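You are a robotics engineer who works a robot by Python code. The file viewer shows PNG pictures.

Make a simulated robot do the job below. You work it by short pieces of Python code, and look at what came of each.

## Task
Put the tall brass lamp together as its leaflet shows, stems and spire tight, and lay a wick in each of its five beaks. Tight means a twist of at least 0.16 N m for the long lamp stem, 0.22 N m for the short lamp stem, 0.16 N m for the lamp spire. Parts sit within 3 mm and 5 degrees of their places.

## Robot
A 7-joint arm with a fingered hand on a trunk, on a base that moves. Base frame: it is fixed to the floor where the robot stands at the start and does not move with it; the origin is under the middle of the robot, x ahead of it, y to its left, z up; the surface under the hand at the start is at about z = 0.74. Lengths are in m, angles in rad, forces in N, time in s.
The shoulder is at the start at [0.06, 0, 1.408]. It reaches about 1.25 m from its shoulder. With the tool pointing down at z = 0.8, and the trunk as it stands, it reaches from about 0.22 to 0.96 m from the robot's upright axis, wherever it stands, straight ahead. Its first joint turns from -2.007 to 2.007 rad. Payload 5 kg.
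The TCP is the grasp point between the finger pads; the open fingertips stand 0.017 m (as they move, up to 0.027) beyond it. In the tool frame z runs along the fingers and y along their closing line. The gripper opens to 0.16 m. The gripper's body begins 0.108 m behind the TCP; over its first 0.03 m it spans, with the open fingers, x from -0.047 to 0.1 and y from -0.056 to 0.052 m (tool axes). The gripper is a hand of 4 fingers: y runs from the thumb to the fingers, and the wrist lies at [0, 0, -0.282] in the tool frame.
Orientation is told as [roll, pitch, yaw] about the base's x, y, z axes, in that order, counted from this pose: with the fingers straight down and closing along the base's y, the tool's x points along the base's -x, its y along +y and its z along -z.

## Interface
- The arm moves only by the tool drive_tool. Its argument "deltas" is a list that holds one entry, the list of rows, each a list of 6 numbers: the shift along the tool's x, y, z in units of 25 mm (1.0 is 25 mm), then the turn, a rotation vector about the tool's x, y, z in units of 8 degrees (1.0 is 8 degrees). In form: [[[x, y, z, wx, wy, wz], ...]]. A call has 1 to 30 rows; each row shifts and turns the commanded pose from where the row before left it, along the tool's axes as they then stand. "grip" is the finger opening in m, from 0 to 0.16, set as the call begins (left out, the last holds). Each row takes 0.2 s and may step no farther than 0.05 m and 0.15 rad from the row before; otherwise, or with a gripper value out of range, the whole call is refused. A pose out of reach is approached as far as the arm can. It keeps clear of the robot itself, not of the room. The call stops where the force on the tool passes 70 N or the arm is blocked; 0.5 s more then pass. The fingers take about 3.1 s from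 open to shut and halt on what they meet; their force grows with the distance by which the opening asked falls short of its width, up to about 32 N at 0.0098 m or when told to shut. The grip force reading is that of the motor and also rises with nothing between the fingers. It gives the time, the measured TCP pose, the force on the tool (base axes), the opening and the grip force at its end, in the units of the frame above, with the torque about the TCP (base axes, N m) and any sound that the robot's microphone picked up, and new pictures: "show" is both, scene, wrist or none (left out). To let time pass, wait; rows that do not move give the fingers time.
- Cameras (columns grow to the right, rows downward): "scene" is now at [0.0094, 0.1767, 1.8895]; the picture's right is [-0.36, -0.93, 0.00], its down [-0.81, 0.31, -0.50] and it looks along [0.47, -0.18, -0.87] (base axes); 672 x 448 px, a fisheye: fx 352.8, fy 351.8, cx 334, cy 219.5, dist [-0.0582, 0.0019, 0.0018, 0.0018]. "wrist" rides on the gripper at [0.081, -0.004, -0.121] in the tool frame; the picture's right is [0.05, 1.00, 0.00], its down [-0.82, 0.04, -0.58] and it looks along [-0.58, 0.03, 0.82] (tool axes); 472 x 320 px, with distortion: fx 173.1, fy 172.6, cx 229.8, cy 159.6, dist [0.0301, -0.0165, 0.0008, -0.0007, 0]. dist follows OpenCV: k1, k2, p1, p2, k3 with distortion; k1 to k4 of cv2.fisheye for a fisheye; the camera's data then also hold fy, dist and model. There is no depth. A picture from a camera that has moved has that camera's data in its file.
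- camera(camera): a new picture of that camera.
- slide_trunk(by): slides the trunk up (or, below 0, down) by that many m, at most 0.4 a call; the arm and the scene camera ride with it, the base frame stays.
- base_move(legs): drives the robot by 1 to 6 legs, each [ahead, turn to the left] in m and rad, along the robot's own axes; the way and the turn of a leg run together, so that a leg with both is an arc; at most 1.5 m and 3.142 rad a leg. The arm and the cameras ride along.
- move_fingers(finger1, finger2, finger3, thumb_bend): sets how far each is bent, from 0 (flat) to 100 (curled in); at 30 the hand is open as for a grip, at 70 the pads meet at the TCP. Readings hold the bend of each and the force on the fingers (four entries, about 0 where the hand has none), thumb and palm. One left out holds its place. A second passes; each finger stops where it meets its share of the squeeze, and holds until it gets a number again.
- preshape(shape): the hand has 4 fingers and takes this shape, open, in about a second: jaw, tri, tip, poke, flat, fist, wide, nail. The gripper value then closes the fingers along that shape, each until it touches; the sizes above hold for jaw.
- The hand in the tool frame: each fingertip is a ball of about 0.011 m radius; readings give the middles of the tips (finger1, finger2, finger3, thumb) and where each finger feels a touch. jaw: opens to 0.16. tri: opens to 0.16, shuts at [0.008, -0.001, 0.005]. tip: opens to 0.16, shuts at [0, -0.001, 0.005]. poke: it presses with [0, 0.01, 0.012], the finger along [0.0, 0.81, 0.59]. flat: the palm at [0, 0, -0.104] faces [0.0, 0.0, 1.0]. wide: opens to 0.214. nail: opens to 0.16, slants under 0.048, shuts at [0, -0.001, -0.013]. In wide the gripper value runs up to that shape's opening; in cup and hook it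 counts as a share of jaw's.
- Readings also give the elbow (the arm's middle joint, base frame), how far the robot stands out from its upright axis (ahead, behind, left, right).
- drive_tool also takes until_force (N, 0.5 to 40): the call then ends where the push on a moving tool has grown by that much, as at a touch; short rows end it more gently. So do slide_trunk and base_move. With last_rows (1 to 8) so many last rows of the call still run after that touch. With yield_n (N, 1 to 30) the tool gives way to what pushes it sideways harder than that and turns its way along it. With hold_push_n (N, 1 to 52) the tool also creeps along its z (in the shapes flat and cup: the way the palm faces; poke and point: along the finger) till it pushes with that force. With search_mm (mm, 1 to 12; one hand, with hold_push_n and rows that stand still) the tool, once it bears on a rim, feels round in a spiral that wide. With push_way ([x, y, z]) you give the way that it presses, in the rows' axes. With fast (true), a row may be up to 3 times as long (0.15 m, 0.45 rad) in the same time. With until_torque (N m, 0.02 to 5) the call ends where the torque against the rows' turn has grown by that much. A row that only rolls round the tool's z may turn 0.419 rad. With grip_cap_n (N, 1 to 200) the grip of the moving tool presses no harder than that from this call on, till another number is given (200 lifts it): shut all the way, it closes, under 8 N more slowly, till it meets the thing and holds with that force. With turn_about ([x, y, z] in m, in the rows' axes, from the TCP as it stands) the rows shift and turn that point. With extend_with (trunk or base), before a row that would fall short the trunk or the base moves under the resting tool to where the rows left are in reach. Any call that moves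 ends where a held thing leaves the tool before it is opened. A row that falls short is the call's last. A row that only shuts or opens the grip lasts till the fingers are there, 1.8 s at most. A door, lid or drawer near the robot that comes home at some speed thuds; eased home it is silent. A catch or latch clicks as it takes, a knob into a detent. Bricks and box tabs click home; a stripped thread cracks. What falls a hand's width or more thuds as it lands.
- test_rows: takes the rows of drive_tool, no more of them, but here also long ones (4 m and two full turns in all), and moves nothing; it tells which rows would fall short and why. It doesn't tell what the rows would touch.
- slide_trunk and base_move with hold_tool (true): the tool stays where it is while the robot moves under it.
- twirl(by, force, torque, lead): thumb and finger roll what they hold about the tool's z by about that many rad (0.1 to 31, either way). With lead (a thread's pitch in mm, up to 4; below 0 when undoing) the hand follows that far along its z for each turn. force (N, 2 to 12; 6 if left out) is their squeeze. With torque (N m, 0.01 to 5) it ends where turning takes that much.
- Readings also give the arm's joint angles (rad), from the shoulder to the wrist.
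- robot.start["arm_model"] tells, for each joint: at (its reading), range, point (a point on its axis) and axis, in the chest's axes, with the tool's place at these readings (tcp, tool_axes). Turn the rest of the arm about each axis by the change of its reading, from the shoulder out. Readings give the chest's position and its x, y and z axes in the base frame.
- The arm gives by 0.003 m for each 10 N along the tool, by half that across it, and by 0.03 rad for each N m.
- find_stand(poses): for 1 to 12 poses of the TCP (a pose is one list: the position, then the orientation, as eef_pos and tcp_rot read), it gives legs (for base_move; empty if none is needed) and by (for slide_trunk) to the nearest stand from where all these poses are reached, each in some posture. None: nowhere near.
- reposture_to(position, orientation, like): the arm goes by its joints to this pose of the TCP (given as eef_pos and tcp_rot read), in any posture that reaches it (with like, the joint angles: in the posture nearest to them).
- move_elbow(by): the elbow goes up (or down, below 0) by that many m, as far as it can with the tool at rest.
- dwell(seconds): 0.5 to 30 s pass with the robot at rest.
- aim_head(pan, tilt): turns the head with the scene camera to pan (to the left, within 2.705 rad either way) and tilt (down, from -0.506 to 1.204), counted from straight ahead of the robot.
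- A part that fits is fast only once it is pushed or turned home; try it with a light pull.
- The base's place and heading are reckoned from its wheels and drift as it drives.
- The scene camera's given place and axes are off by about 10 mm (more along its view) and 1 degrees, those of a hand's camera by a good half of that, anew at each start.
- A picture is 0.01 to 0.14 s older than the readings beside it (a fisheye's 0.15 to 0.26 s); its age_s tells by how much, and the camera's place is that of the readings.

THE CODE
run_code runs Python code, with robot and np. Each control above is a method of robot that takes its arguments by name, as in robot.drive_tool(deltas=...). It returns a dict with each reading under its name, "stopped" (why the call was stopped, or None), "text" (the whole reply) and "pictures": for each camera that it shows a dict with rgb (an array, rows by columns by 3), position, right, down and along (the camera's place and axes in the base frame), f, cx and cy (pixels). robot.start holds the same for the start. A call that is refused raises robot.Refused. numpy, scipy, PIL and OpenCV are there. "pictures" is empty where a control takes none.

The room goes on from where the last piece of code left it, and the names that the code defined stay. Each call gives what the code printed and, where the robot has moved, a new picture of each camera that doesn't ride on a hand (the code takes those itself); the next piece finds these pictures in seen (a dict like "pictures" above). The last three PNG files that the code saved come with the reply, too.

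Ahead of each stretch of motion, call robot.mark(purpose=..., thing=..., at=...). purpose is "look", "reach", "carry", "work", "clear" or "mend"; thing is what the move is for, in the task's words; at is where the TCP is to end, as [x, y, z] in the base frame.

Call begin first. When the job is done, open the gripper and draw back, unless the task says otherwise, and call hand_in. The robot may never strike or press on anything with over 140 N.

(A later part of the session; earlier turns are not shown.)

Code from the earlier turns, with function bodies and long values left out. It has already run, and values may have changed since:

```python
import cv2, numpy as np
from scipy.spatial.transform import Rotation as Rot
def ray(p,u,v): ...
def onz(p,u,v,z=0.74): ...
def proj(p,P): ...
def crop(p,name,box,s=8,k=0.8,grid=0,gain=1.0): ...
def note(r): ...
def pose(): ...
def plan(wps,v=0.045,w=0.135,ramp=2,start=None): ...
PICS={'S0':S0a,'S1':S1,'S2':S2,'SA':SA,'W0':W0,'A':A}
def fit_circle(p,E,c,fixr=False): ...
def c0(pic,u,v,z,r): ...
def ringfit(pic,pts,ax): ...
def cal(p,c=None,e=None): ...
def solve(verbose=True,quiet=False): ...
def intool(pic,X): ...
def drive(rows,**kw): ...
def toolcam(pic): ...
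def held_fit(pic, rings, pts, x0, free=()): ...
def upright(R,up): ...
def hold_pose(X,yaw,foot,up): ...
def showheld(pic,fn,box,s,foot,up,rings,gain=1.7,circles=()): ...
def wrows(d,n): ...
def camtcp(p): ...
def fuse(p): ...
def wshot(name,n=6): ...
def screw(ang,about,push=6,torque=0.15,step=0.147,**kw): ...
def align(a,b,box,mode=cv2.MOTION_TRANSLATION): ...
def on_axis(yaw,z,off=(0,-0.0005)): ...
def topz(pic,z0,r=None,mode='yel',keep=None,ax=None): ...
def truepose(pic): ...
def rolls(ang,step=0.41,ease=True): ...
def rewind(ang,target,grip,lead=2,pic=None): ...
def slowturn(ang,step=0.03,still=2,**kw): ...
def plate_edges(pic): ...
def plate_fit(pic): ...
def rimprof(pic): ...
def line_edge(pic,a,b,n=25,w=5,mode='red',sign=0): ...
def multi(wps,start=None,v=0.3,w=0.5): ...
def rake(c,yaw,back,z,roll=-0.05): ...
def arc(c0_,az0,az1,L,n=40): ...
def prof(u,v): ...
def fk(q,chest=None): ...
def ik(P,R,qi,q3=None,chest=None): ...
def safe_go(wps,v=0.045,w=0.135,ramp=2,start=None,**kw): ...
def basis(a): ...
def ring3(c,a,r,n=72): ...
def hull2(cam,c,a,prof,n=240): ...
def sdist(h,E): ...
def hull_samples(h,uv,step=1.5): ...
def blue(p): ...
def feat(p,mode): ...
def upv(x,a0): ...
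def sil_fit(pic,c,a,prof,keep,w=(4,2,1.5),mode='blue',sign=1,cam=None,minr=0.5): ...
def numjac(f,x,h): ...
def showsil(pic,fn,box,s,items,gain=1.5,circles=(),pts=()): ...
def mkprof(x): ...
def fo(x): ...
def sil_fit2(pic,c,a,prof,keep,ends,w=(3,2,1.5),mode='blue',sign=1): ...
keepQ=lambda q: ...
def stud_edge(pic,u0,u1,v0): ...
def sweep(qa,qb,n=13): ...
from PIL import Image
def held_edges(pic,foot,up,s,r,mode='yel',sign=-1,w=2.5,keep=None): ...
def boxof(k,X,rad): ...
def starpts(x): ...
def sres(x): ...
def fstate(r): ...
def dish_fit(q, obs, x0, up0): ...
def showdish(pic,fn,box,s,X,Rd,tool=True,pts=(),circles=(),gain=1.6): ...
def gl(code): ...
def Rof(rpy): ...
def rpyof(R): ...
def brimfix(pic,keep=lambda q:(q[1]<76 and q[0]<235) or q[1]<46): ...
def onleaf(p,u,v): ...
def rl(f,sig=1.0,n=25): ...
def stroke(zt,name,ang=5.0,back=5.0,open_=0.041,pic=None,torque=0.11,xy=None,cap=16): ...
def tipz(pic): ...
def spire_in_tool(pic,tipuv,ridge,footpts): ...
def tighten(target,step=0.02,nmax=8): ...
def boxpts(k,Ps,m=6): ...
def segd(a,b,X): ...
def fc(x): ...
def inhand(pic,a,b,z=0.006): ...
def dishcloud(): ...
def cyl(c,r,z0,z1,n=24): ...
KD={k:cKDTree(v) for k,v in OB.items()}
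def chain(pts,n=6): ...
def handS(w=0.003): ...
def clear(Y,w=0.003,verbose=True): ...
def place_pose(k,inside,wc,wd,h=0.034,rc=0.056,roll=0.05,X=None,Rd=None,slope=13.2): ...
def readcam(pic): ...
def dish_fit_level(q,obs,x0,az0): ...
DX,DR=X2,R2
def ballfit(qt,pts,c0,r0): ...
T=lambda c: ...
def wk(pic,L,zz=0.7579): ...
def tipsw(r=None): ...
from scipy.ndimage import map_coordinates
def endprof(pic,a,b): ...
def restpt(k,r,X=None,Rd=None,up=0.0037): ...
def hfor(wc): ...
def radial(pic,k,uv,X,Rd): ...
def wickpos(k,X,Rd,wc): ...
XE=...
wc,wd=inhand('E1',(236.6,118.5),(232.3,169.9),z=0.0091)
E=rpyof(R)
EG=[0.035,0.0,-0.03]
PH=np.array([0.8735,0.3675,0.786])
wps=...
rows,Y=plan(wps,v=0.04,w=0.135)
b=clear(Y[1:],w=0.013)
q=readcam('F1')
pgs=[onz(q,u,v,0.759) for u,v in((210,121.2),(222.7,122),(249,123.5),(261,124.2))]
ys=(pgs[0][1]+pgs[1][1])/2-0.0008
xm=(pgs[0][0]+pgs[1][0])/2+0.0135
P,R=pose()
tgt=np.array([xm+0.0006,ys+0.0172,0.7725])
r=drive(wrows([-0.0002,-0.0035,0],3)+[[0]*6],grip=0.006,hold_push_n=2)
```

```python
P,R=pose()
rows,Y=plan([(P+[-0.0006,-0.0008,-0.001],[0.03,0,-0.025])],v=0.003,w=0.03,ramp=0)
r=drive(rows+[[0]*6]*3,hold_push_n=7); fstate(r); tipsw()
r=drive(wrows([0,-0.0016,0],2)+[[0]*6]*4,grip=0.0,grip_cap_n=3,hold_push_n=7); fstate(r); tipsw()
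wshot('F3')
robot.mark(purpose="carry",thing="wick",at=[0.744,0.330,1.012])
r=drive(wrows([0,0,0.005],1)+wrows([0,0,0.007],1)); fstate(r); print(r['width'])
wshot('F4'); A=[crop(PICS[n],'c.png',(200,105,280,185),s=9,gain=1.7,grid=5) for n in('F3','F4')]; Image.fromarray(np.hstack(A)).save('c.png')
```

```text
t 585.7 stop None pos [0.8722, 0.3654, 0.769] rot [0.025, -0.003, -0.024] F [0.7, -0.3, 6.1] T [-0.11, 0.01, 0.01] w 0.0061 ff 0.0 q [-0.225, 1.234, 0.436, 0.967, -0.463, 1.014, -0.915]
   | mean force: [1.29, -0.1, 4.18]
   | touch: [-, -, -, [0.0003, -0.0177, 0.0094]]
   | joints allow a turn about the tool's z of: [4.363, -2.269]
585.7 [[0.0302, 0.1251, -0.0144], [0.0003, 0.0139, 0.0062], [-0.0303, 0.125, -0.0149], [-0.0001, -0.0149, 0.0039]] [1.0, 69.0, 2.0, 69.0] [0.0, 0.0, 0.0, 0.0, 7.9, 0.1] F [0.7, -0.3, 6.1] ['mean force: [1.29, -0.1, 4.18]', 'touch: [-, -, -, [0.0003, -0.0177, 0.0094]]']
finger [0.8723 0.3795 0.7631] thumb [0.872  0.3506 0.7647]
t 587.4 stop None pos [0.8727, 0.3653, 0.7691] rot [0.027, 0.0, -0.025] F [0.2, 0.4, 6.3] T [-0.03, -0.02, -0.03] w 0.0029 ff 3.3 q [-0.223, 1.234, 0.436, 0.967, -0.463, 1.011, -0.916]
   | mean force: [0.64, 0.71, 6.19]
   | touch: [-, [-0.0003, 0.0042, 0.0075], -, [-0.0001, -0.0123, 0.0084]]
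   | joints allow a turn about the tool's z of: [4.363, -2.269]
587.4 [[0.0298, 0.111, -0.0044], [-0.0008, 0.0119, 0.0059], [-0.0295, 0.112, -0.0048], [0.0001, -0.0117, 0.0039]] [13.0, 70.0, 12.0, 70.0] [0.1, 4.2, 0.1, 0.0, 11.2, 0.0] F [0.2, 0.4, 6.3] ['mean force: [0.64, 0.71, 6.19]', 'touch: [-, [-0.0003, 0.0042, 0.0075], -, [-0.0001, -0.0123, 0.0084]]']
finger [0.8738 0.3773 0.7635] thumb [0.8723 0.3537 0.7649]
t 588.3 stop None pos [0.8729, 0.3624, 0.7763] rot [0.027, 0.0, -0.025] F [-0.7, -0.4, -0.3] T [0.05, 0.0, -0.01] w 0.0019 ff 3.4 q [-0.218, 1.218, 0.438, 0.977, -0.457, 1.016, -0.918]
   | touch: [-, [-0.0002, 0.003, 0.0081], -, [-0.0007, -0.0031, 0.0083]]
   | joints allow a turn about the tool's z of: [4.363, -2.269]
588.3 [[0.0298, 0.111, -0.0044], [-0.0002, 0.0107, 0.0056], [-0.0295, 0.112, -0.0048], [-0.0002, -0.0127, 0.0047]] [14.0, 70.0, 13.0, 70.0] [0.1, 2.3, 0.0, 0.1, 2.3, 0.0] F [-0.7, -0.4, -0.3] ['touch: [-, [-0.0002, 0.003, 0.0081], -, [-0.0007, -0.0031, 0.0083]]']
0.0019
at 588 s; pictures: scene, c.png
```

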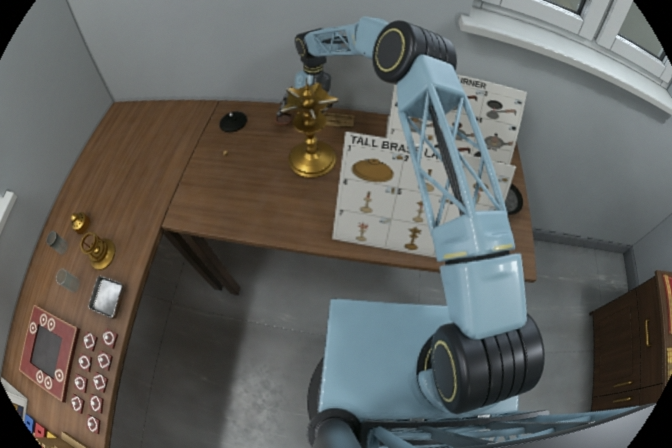

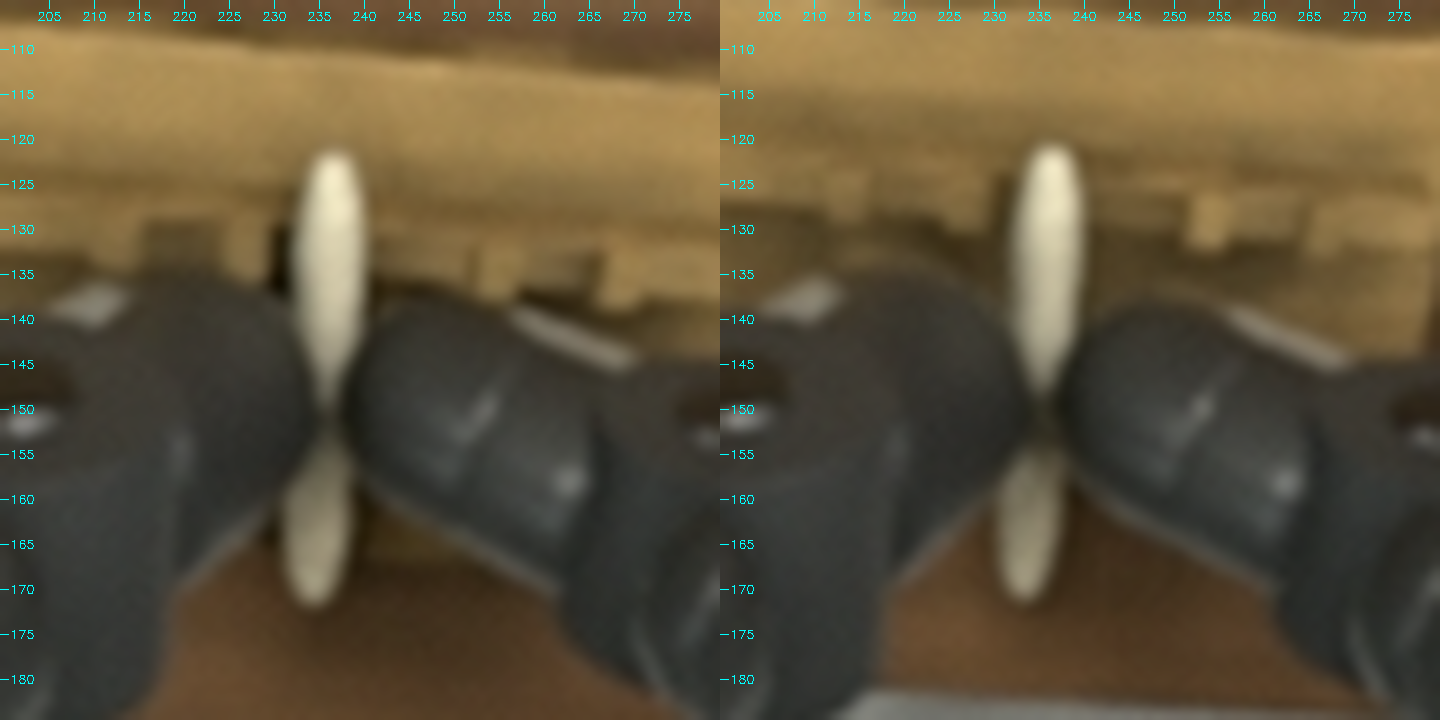

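```python
wc,wd=inhand('F4',(236.6,120.4),(233.1,171.7),z=0.009)
P0_,E0_=place_pose(0,True,wc,wd,rc=0.0578,h=hfor(wc)+0.0005,roll=0.03); print(P0_,E0_)
wps=[([0.876,0.38,0.808],[0.035,0,-0.03]),([0.877,0.402,0.86],[0.035,0,-0.04]),([0.868,0.40,0.99],[0.035,-0.04,-0.1]),([0.81,0.365,1.06],[0.03,-0.15,-0.2]),(P0_+[0.008,0.002,0.047],E0_),(P0_+[0,0,0.02],E0_)]
rows,Y=plan(wps,v=0.035,w=0.125); print(len(rows)); b=clear(Y[1:])
if min(v[0] for v in b.values())>0.014:
    robot.mark(purpose="carry",thing="wick",at=list(map(float,P0_)))
    r=safe_go(wps,v=0.035,w=0.125); fstate(r)
    wshot('G1'); showdish('G1','c.png',(130,0,340,180),6,DX,DR,tool=False,gain=1.3)
```

```text
ends [ 0.0231 -0.0004  0.009 ] [-0.0274  0.0007  0.009 ] len 0.0506 centre [-0.0022  0.0002  0.009 ] yaw -1.2
[0.7421 0.3306 1.0119] [ 0.035  -0.2297 -0.2878]
14
{'dish': (0.0226, 12, [0.0, 0.012, 0.007]), 'spire': (0.0276, 12, [0.0, -0.014, 0.004]), 'plate': (0.0333, 0, [0.092, -0.03, -0.118]), 'wall': (0.0216, 2, [-0.04, 0.042, -0.114]), 'cup': (0.0197, 0, [0.03, 0.11, -0.003]), 'wicks': (0.0251, 12, [0.0, 0.012, 0.007])}
t 591.6 stop None pos [0.7413, 0.332, 1.0315] rot [0.038, -0.236, -0.287] F [-0.3, -0.5, 0.5] T [0.01, 0.02, 0.01] w 0.0034 ff 3.1 q [-0.237, 0.578, 0.375, 1.621, -0.475, 0.836, -0.454]
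   | touch: [-, [-0.001, 0.0034, 0.0081], -, [-0.0004, -0.0013, 0.008]]
   | joints allow a turn about the tool's z of: [4.538, -2.967]
591.6 [[0.0298, 0.111, -0.0044], [-0.0002, 0.0107, 0.0056], [-0.0302, 0.11, -0.0035], [-0.0002, -0.0139, 0.003]] [14.0, 70.0, 15.0, 69.0] [0.0, 2.5, 0.0, 0.1, 2.1, 0.1] F [-0.3, -0.5, 0.5] ['touch: [-, [-0.001, 0.0034, 0.0081], -, [-0.0004, -0.0013, 0.008]]']
at 592 s; pictures: scene, c.png
```

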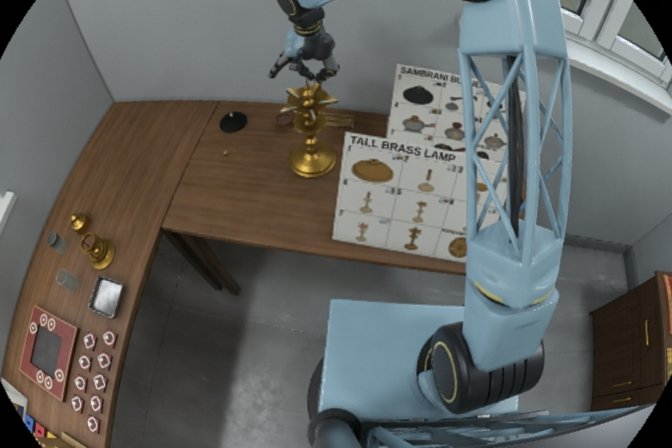

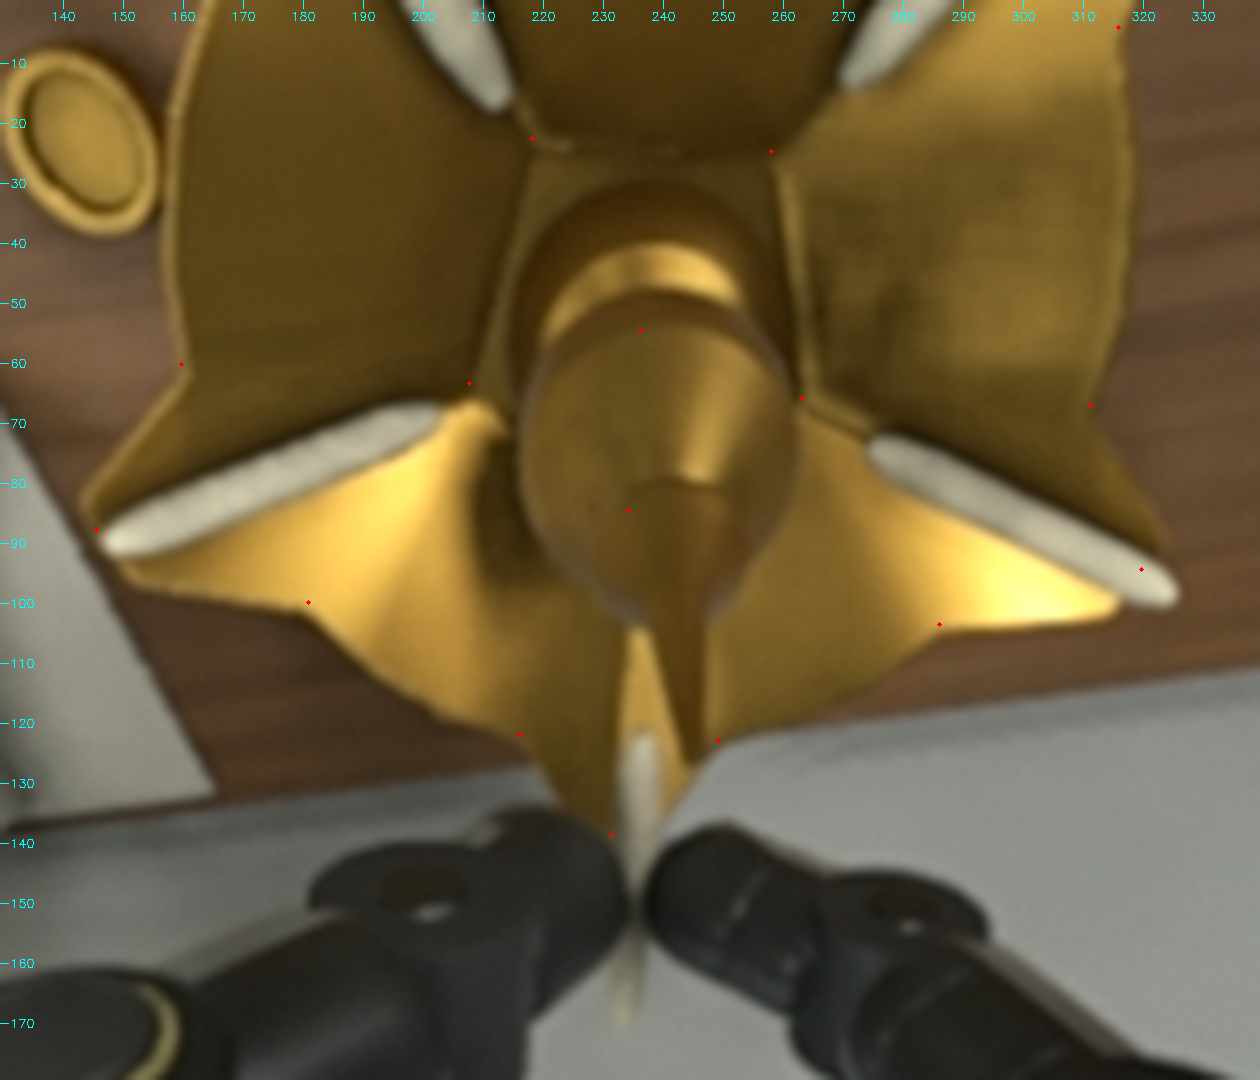

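```python
XG,RG_=dish_fit_level(readcam('G1'),{'f':[(218.6,23.7),(258.8,25.8),(208.3,65),(263.5,67)],'n':[(160.3,62),(181,101.5),(216.3,123),(286.2,104.7),(311,68.7),(249.5,123.3)]},DX,np.radians(-15.2))
radial('G1',1,[(274.2,73.7),(326,99.3)],XG,RG_); radial('G1',4,[(203,67.8),(146.3,90.7)],XG,RG_); radial('G1',3,[(213.5,17.8)],XG,RG_); radial('G1',2,[(270,14)],XG,RG_)
wc,wd=inhand('G1',(236.7,120.9),(233.3,171.5),z=0.009)
XG[2]=0.5*(XG[2]+0.9712)
P0_,E0_=place_pose(0,True,wc,wd,rc=0.0575,h=hfor(wc)+0.0005,roll=0.03,X=XG,Rd=DR); print(P0_,E0_)
robot.mark(purpose="carry",thing="wick",at=list(map(float,P0_)))
rows,Y=plan([(P0_,E0_)],v=0.006,w=0.05,ramp=1); print(len(rows))
r=drive(rows,until_force=2.0); fstate(r)
wshot('G2'); showdish('G2','a.png',(125,0,345,180),6,XG,DR,tool=False,gain=1.3); wickpos(0,XG,DR,wc)
```

```text
level fit [0.6912 0.3452 0.9718] -15.2 rms 0.3
beak 1 r 0.0328 off px 0.3
beak 1 r 0.081 off px 0.5
beak 4 r 0.0276 off px 0.5
beak 4 r 0.0756 off px 0.1
beak 3 r 0.029 off px 0.3
beak 2 r 0.0334 off px 0.3
ends [ 0.0227 -0.0003  0.009 ] [-0.0272  0.0009  0.009 ] len 0.0499 centre [-0.0022  0.0003  0.009 ] yaw -1.3
[0.7425 0.3307 1.0121] [ 0.0353 -0.2296 -0.2892]
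4
t 592.9 stop None pos [0.7432, 0.3297, 1.0114] rot [0.032, -0.226, -0.285] F [0.0, -0.5, 0.0] T [0.0, 0.02, 0.0] w 0.0034 ff 3.2 q [-0.239, 0.6, 0.368, 1.627, -0.48, 0.819, -0.452]
   | touch: [-, [-0.0004, 0.0028, 0.0079], -, [0.0001, -0.0018, 0.008]]
   | joints allow a turn about the tool's z of: [4.538, -2.967]
592.9 [[0.0298, 0.111, -0.0044], [-0.0002, 0.0107, 0.0056], [-0.0302, 0.11, -0.0035], [-0.0002, -0.0139, 0.003]] [14.0, 70.0, 15.0, 69.0] [0.0, 2.5, 0.1, 0.0, 2.1, 0.0] F [0.0, -0.5, 0.0] ['touch: [-, [-0.0004, 0.0028, 0.0079], -, [0.0001, -0.0018, 0.008]]']
wick r,side,h [ 0.0584 -0.0007  0.0316]
at 593 s; pictures: scene, a.png
```

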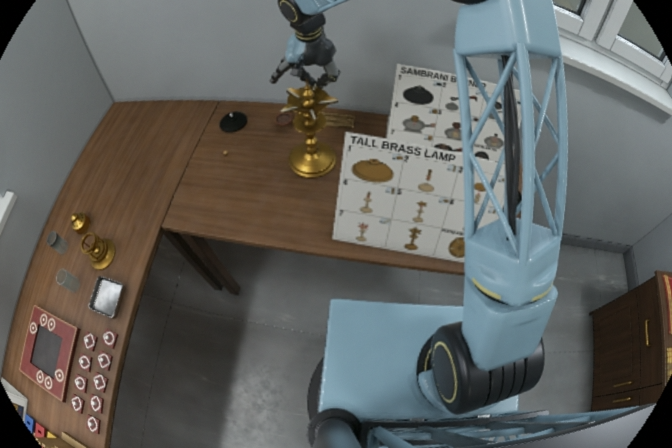

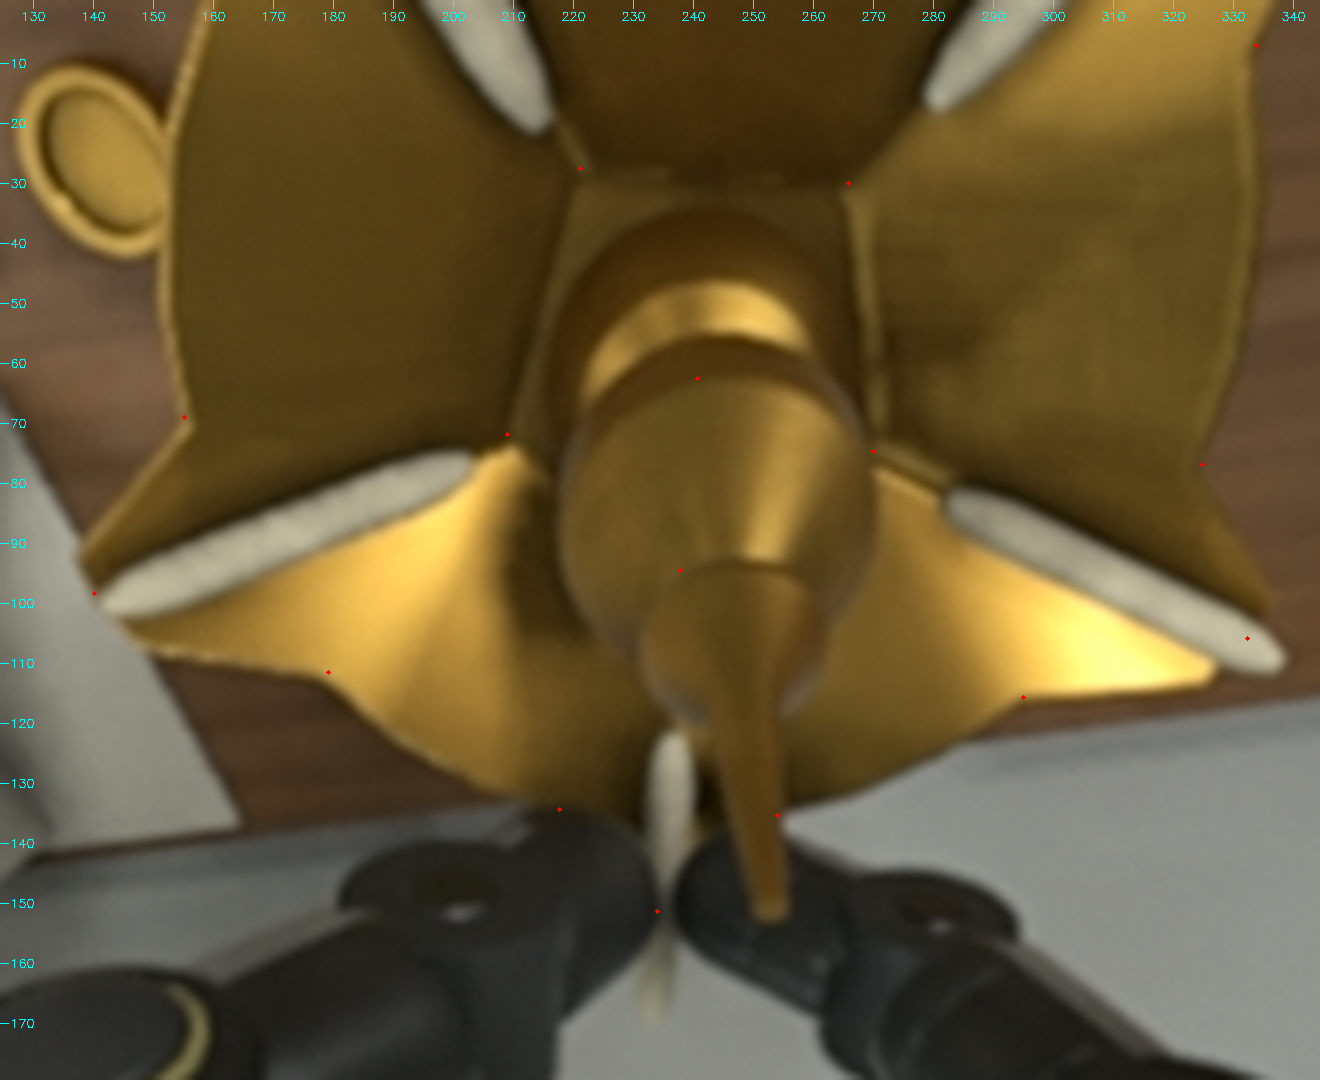

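```python
robot.mark(purpose="clear",thing="wick",at=list(map(float,pose()[0])))
r=drive([[0]*6]*3,grip=0.010); fstate(r)
wshot('G3',10)
r=note(robot.dwell(seconds=15)); fstate(r)
wshot('G4',10)
A=[crop(PICS[n],'c.png',(130,0,345,165),s=5,gain=1.3,grid=10) for n in('G3','G4')]; Image.fromarray(np.vstack(A)).save('c.png')
def edge(pic,a,b):
    im=PICS[pic].get('f32',PICS[pic]['rgb']).astype(float)[...,2]; a=np.array(a,float);b=np.array(b,float); t=np.linspace(0,1,400); L=np.linalg.norm(b-a); n=np.array([-(b-a)[1],(b-a)[0]])/L
    pr=np.mean([map_coordinates(im,[a[1]+o*n[1]+(b-a)[1]*t,a[0]+o*n[0]+(b-a)[0]*t],order=3) for o in(-1,0,1)],0)
    m=(pr[:30].mean()+pr[-30:].mean())/2; return round(float(t[np.argmin(np.abs(pr-m))]*L),2)
for nm,a,b in(('b4 in',(208,75),(199,78.6)),('b4 out',(146,99.3),(137,102.8)),('b1 in',(277.5,80.5),(286.5,85)),('b1 out',(334,108),(343,112.4)),('b3 in',(217.3,25.5),(212.5,17)),('b2 in',(275.7,21.5),(283,14.8))):
    print(nm,[edge(n,a,b) for n in('G2','G3','G4')])
```

```text
t 594.8 stop None pos [0.7431, 0.3298, 1.0115] rot [0.032, -0.226, -0.285] F [-0.4, -0.6, 0.4] T [0.03, 0.0, 0.0] w 0.0095 ff 0.0 q [-0.239, 0.6, 0.368, 1.627, -0.48, 0.819, -0.452]
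   | mean force: [-0.06, -0.06, 0.14]
   | joints allow a turn about the tool's z of: [4.538, -2.967]
594.8 [[0.0302, 0.1236, -0.0152], [0.0, 0.0145, 0.0051], [-0.0302, 0.1223, -0.0129], [-0.0006, -0.0166, 0.0043]] [1.0, 68.0, 3.0, 67.0] [0.0, 0.0, 0.0, 0.0, 0.0, 0.1] F [-0.4, -0.6, 0.4] ['mean force: [-0.06, -0.06, 0.14]']
609.9 [[0.0302, 0.1236, -0.0152], [0.0, 0.0145, 0.0051], [-0.0302, 0.1223, -0.0129], [-0.0006, -0.0166, 0.0043]] [1.0, 68.0, 2.0, 67.0] [0.0, 0.0, 0.0, 0.0, 0.0, 0.0] F [0.1, -0.8, -0.4] ['mean force: [-0.03, -0.02, 0.01]']
b4 in [5.27, 4.93, 4.83]
b4 out [2.4, 2.49, 1.21]
b1 in [6.1, 5.65, 4.54]
b1 out [4.39, 3.99, 3.16]
b3 in [5.5, 5.43, 4.26]
b2 in [5.79, 5.61, 4.32]
at 610 s; pictures: scene, c.png
```

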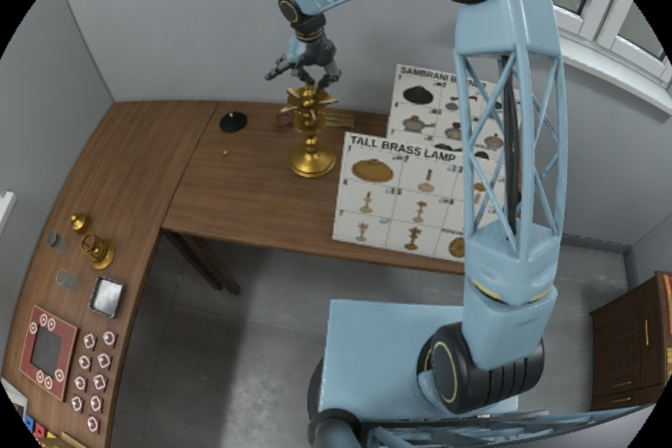

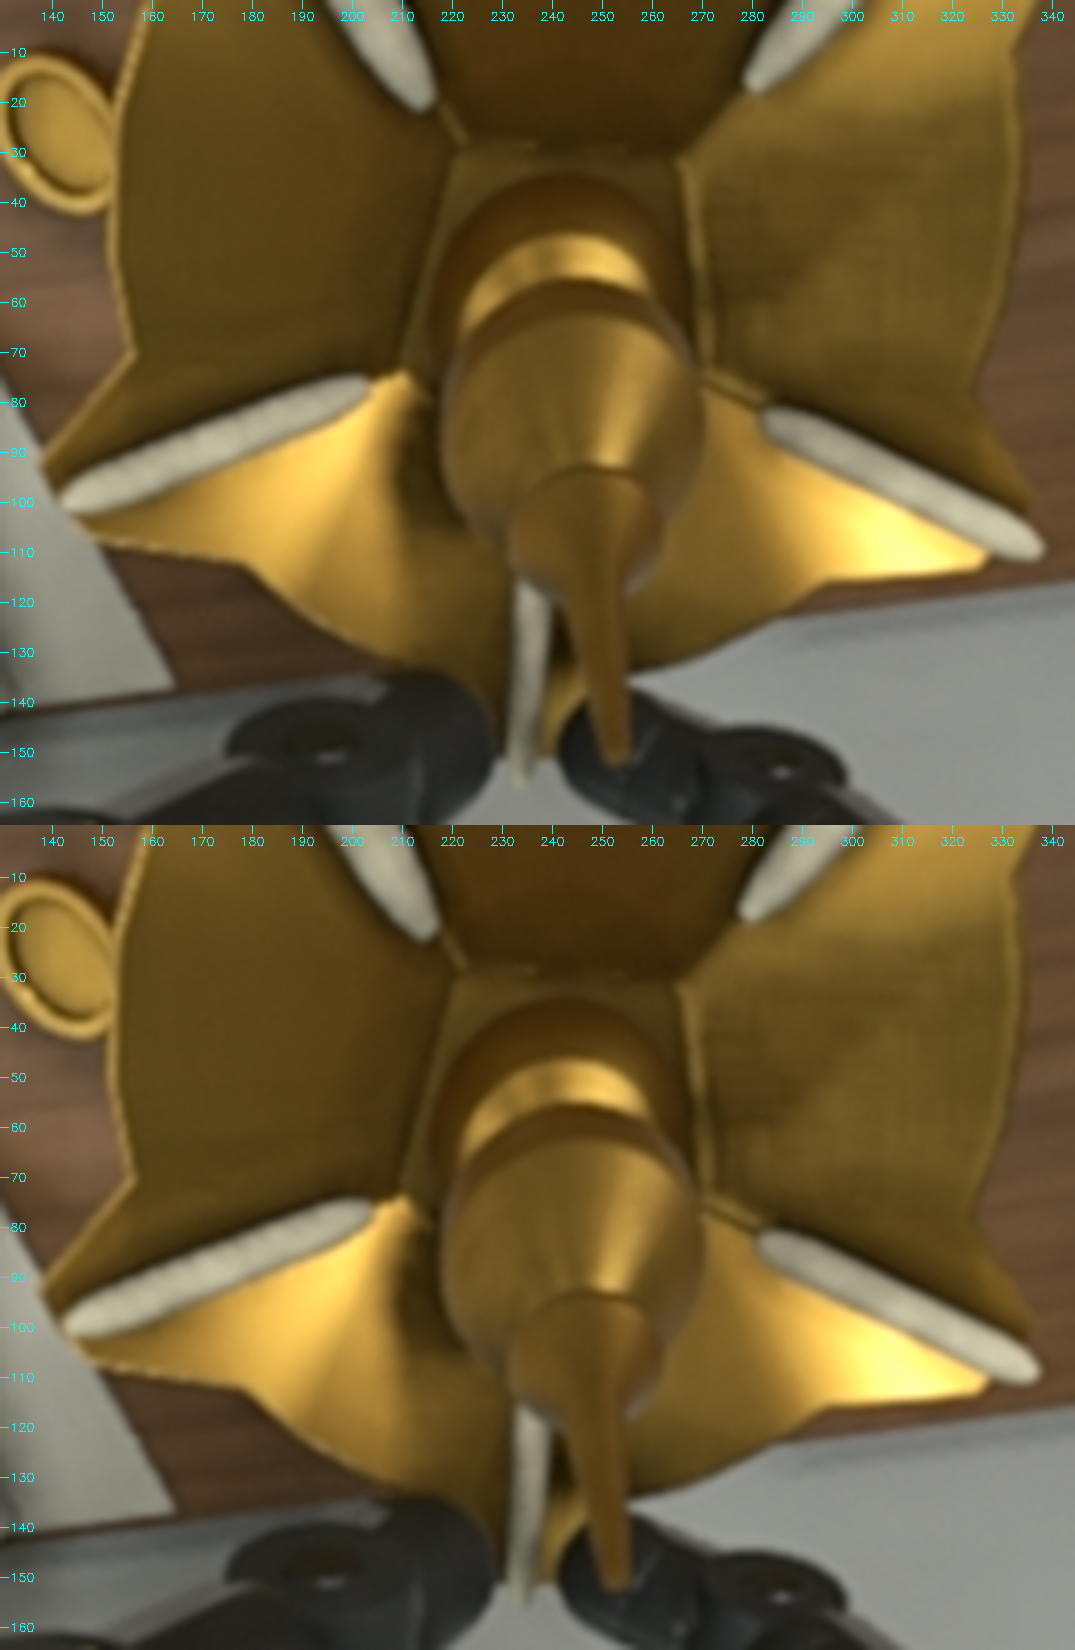

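```python
L=[(n,p['r']['shape'],p['r']['width'],p['r']['fingertips'][3]) for n,p in PICS.items() if 'r' in p and p['r']['width']>0.05]
for x in L: print(x)
```

```text
('A', 'tip', 0.1599, [0.0001, -0.0931, 0.0038])
('B', 'tip', 0.0749, [0.0008, -0.0497, 0.0052])
('C', 'tip', 0.0752, [0.0008, -0.0497, 0.0052])
('K1', 'jaw', 0.1251, [-0.0002, -0.0752, 0.004])
('K2', 'jaw', 0.1154, [-0.0002, -0.0699, 0.0052])
('K3', 'jaw', 0.088, [0.0004, -0.0576, 0.005])
('K4', 'jaw', 0.0799, [0.0001, -0.0557, 0.0038])
('K5', 'jaw', 0.082, [0.0, -0.0572, 0.0041])
('K6', 'jaw', 0.0796, [-0.0005, -0.0563, 0.0039])
('K7', 'jaw', 0.0796, [-0.0005, -0.0563, 0.0039])
('K8', 'jaw', 0.0796, [-0.0005, -0.0563, 0.0039])
('N1', 'jaw', 0.1393, [0.0004, -0.0825, 0.004])
('N2', 'jaw', 0.1395, [0.0004, -0.0825, 0.004])
('N3', 'jaw', 0.1399, [0.0004, -0.0825, 0.004])
('N4', 'jaw', 0.1399, [0.0004, -0.0825, 0.004])
('O1', 'tip', 0.1599, [0.0, -0.0926, 0.0042])
('T1', 'tip', 0.0695, [0.0001, -0.048, 0.0038])
('T2', 'tip', 0.0527, [0.0006, -0.0397, 0.0049])
('V0', 'fingers', 0.1565, [0.0001, -0.081, 0.0046])
('V1', 'fingers', 0.1294, [0.0001, -0.0807, 0.0039])
('V2', 'fingers', 0.1288, [-0.0002, -0.0804, 0.0052])
('V3', 'fingers', 0.1126, [-0.0001, -0.0788, 0.0049])
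('V4', 'fingers', 0.1104, [-0.0001, -0.0781, 0.0043])
('V5', 'fingers', 0.0979, [0.001, -0.0725, 0.0054])
('V6', 'fingers', 0.1009, [-0.0003, -0.0712, 0.0044])
('V7', 'fingers', 0.1008, [-0.0003, -0.0712, 0.0044])
('V8', 'fingers', 0.1008, [-0.0003, -0.0712, 0.0044])
('V9', 'fingers', 0.0979, [-0.0003, -0.0712, 0.0044])
('V10', 'fingers', 0.0943, [-0.0006, -0.0702, 0.0053])
('V11', 'fingers', 0.0963, [0.0005, -0.0678, 0.0041])
('V12', 'fingers', 0.1102, [0.0004, -0.0834, 0.0038])
('V13', 'fingers', 0.1186, [0.0001, -0.0912, 0.0027])
('V14', 'fingers', 0.1183, [0.0001, -0.0912, 0.0027])
('V15', 'fingers', 0.1101, [0.0003, -0.0829, 0.0037])
('V16', 'fingers', 0.1106, [0.0003, -0.0829, 0.0037])
('V17', 'fingers', 0.1039, [0.0, -0.076, 0.004])
('V18', 'fingers', 0.1035, [0.0002, -0.0758, 0.0052])
('V19', 'fingers', 0.1035, [0.0002, -0.0758, 0.0052])
('V20', 'fingers', 0.1049, [-0.0005, -0.0769, 0.0044])
('V21', 'tip', 0.1599, [-0.0005, -0.0933, 0.0039])
('W1', 'tip', 0.1599, [-0.0005, -0.0933, 0.0039])
('Y0', 'nail', 0.1602, [0.0001, -0.09, 0.0067])
at 610 s; pictures: none, as the robot has not moved
```

```python
A=[crop(PICS[n],'c.png',(40,100,240,260),s=4,gain=1.8,grid=10) for n in('T2','B','K1','W1')]
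Image.fromarray(np.vstack([np.hstack(A[:2]),np.hstack(A[2:])])).save('c.png')
```

```text
at 610 s; pictures: c.png
```

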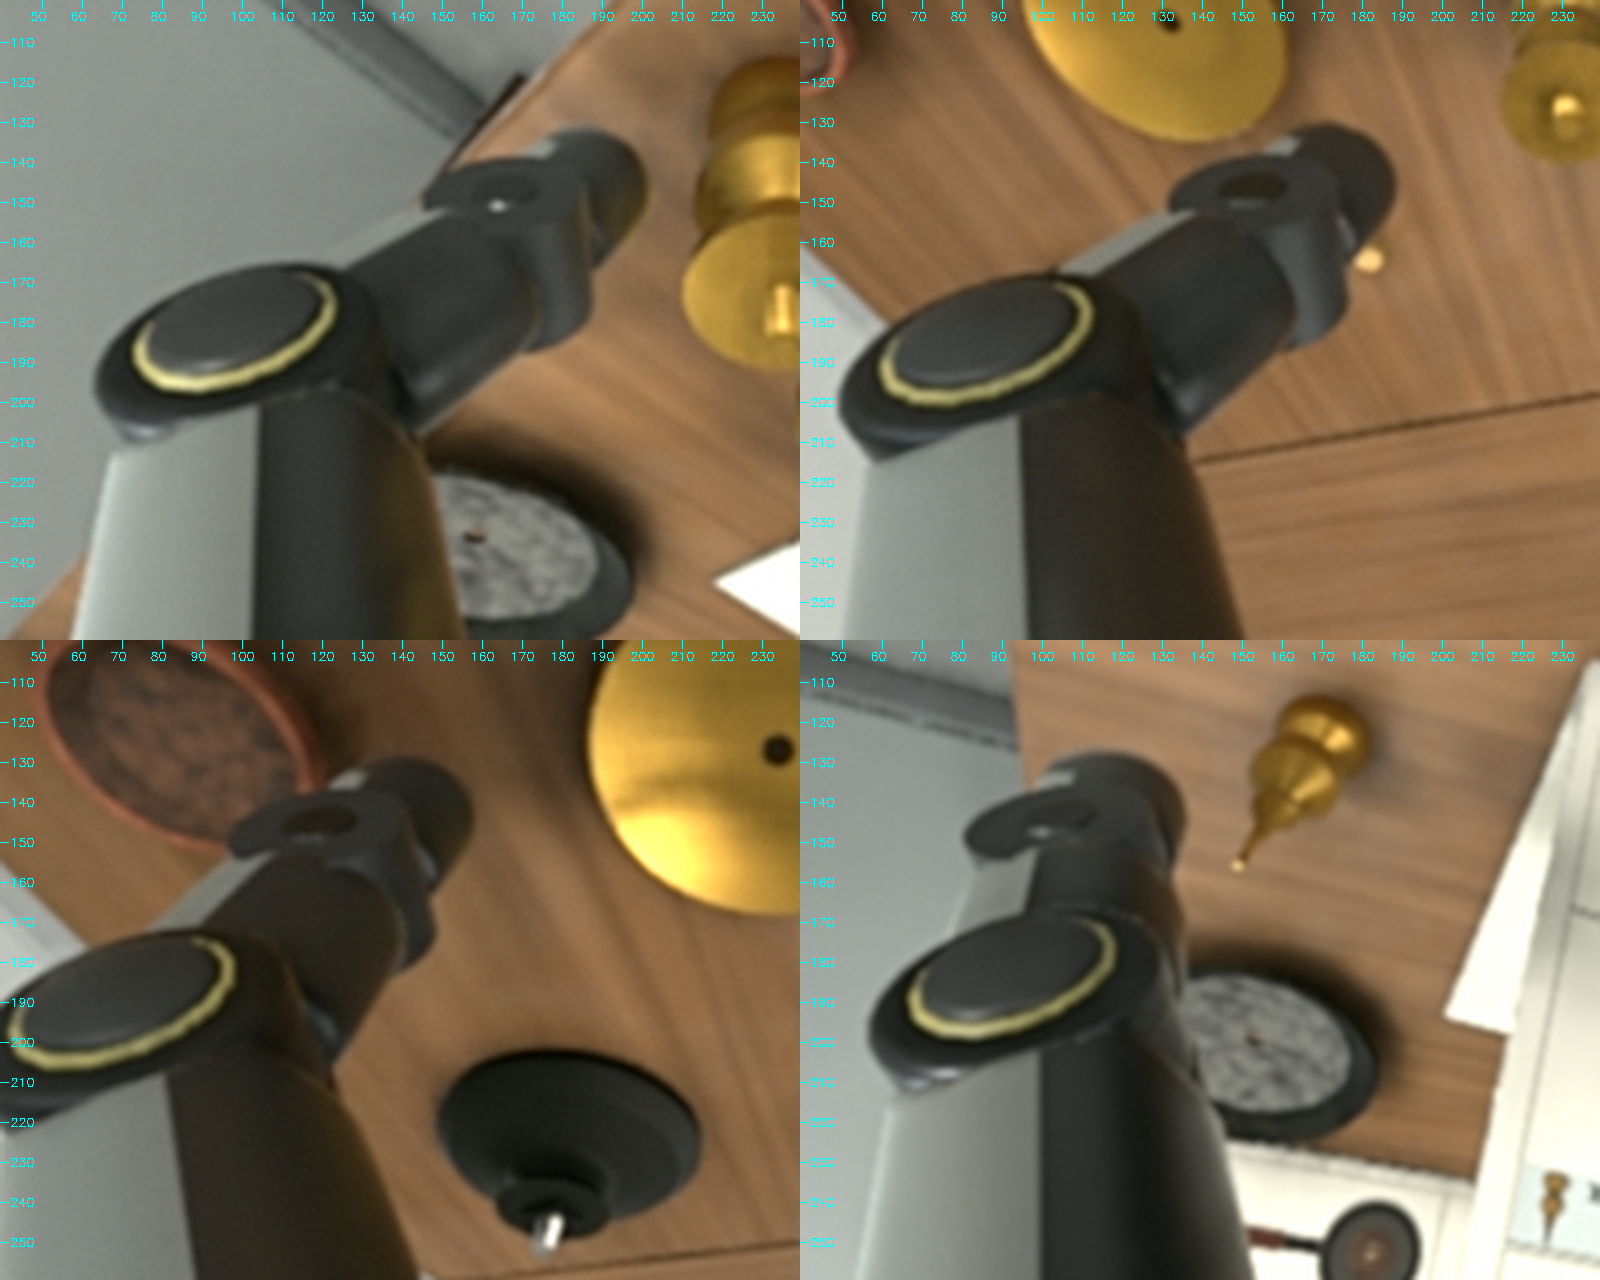

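```python
def onx(q,uv,x): d=ray(q,*uv); return q['position']+d*(x-q['position'][0])/d[0]
for n,ip,mc in(('Y6',(198,146.5),(136,177)),('T2',(167,146.5),(98,183)),('B',(152.5,146),(86,185)),('K1',(119.5,145),(70,190)),('W1',(106,143.5),(92,184))):
    q=toolcam(n); t=np.array(PICS[n]['r']['fingertips'][3]); a=onx(q,ip,0.0145); b=onx(q,mc,0.018)
    print(n,t,a.round(4),b.round(4),'len',np.linalg.norm((t-a)[1:]).round(4),np.linalg.norm((a-b)[1:]).round(4),'slope',np.degrees(np.arctan2(t[2]-a[2],t[1]-a[1])).round(0))
```

```text
Y6 [ 0.0003 -0.0135  0.0044] [ 0.0145 -0.0258 -0.0187] [ 0.018  -0.0486 -0.0553] len 0.0262 0.0431 slope 62.0
T2 [ 0.0006 -0.0397  0.0049] [ 0.0145 -0.0452 -0.021 ] [ 0.018  -0.0626 -0.0604] len 0.0264 0.0431 slope 78.0
B [ 0.0008 -0.0497  0.0052] [ 0.0145 -0.0542 -0.0214] [ 0.018  -0.0666 -0.0619] len 0.027 0.0424 slope 80.0
K1 [-0.0002 -0.0752  0.004 ] [ 0.0145 -0.074  -0.0225] [ 0.018  -0.0708 -0.0652] len 0.0265 0.0429 slope 93.0
W1 [-0.0005 -0.0933  0.0039] [ 0.0145 -0.0827 -0.0216] [ 0.018  -0.0646 -0.0612] len 0.0276 0.0435 slope 113.0
at 610 s; pictures: none, as the robot has not moved
```

```python
TW=np.array([0.003,0.053,0.075,0.125,0.16])
TJ=np.array([[-0.0135,0.0044,-0.0258,-0.0187,-0.0486,-0.0553],[-0.0385,0.0045,-0.0452,-0.021,-0.0626,-0.0604],[-0.0497,0.0045,-0.0542,-0.0214,-0.0666,-0.0619],[-0.0752,0.004,-0.074,-0.0225,-0.0708,-0.0652],[-0.0933,0.0039,-0.0827,-0.0216,-0.0646,-0.0612]])
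handS0=handS
def handW(w):
    j=[np.interp(w,TW,TJ[:,i]) for i in range(6)]; h=w/2
    S=[chain([[0,j[0],j[1],0.0135],[0,j[2],j[3],0.017],[0,j[4],j[5],0.022],[0,-0.03,-0.115,0.022]]),
       chain([[0,0.011+h,0.006,0.012],[0,0.034+h*0.8,-0.014,0.014],[0,0.06+h*0.3,-0.052,0.016],[0,0.04,-0.1,0.016]])]
    return np.vstack(S+[handS0(0.003)[36:]])
def clearW(Y,ws):
    best={}
    for i in range(len(Y)-1):
        for u in(0,.5,1):
            y=Y[i]*(1-u)+Y[i+1]*u
            for w in ws(i+u):
                S=handW(w); W=y[:3]+S[:,:3]@Rof(y[3:]).T
                for k,T in KD.items():
                    d=T.query(W,distance_upper_bound=0.08)[0]-S[:,3]; j=np.argmin(d)
                    if d[j]<best.get(k,(9,))[0]: best[k]=(round(float(d[j]),4),i,round(w,3),S[j,:3].round(3).tolist())
    print(best); return best
TH=np.array([0,-0.0752,0.004])
def gdirs(k):
    Rk=DR@Rot.from_euler('z',k*72,degrees=True).as_matrix(); s=np.radians(13.2); return Rk@np.array([np.cos(s),0,np.sin(s)]),Rk@np.array([-np.sin(s),0,np.cos(s)])
def thumb_on(k,r,gap,E,X=None):
    t,n=gdirs(k); return restpt(k,r,X,DR)+n*0.0159+np.array([0,0,gap])-Rof(E)@TH
EA=[0.05,0,-1.05]; PA=thumb_on(4,0.051,0.008,EA); print(PA)
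P,R=pose(); E=rpyof(R)
wpsA=[(P+[0.008,0,0.035],[0.035,-0.2,-0.35]),([0.775,0.335,1.062],[0.045,-0.09,-0.72]),(PA+[0.002,-0.002,0.035],EA),(PA,EA)]
rows,Y=plan(wpsA,v=0.013,w=0.085); print(len(rows))
b=clearW(Y[2:],lambda i:(min(0.125,0.01+0.0085*i),min(0.125,0.01+0.014*(i+3))))
print(robot.test_rows(deltas=[rows])['text'])
```

```text
[0.7577 0.335  1.0166]
16
{'dish': (0.0092, 13, 0.125, [0.0, -0.075, 0.004]), 'spire': (0.0156, 13, 0.125, [0.0, -0.074, -0.012]), 'plate': (0.0355, 13, 0.125, [0.0, -0.075, 0.004]), 'wicks': (0.007, 13, 0.125, [0.0, -0.075, 0.004]), 'wall': (0.0522, 8, 0.087, [-0.03, 0.125, -0.014])}
every row is in reach
fingertips at the last pose, as now bent (base frame): [[0.848, 0.422, 1.037], [0.77, 0.342, 1.011], [0.876, 0.369, 1.035], [0.742, 0.327, 1.011]]
at 610 s; pictures: scene
```

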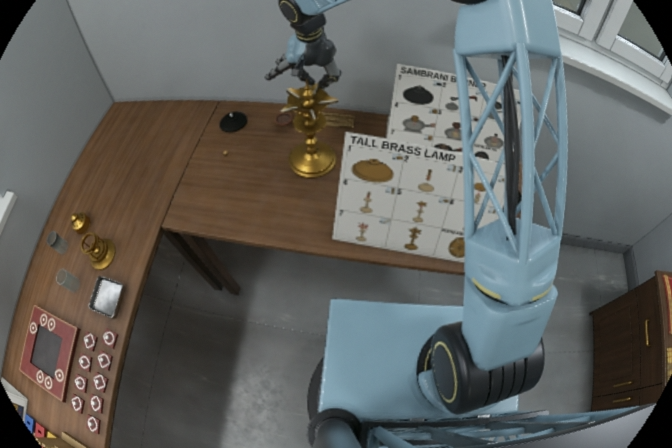

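```python
robot.mark(purpose="clear",thing="wick",at=[0.746,0.330,1.03])
r=drive(wrows([0.003,0,0.018],2))
robot.mark(purpose="mend",thing="wick",at=list(map(float,PA)))
wpsA=[([0.757,0.331,1.05],[0.037,-0.18,-0.45]),([0.772,0.335,1.06],[0.045,-0.09,-0.75]),(PA+[0.002,-0.002,0.03],EA),(PA,EA)]
r=safe_go(wpsA,v=0.013,w=0.085,grip=0.125); fstate(r); tipsw()
wshot('H1'); crop(PICS['H1'],'a.png',(0,0,472,320),s=3,gain=1.3,grid=20); showdish('H1','c.png',(90,10,290,170),7,DX,DR,tool=False,gain=1.4)
```

```text
t 611.0 stop None pos [0.7444, 0.3299, 1.0303] rot [0.035, -0.225, -0.285] F [0.1, 0.7, 0.0] T [0.04, 0.02, -0.04] w 0.0095 ff 0.1 q [-0.234, 0.588, 0.375, 1.604, -0.468, 0.852, -0.468]
   | joints allow a turn about the tool's z of: [4.538, -2.967]
t 614.0 stop None pos [0.7575, 0.3358, 1.0176] rot [0.045, 0.002, -1.058] F [0.4, -0.1, 0.1] T [-0.02, -0.01, 0.02] w 0.1243 ff 0.1 q [-0.271, 0.681, 0.272, 1.435, -0.199, 1.009, 0.07]
   | joints allow a turn about the tool's z of: [3.665, -3.491]
614.0 [[0.0302, 0.1236, -0.0152], [-0.0003, 0.0724, 0.0072], [-0.0302, 0.1223, -0.0129], [0.0002, -0.0754, 0.0037]] [1.0, 39.0, 2.0, 39.0] [0.0, 0.0, 0.0, 0.0, 0.0, 0.0] F [0.4, -0.1, 0.1] []
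finger [0.8209 0.3712 1.0137] thumb [0.6919 0.2991 1.0105]
at 614 s; pictures: scene, a.png, c.png
```

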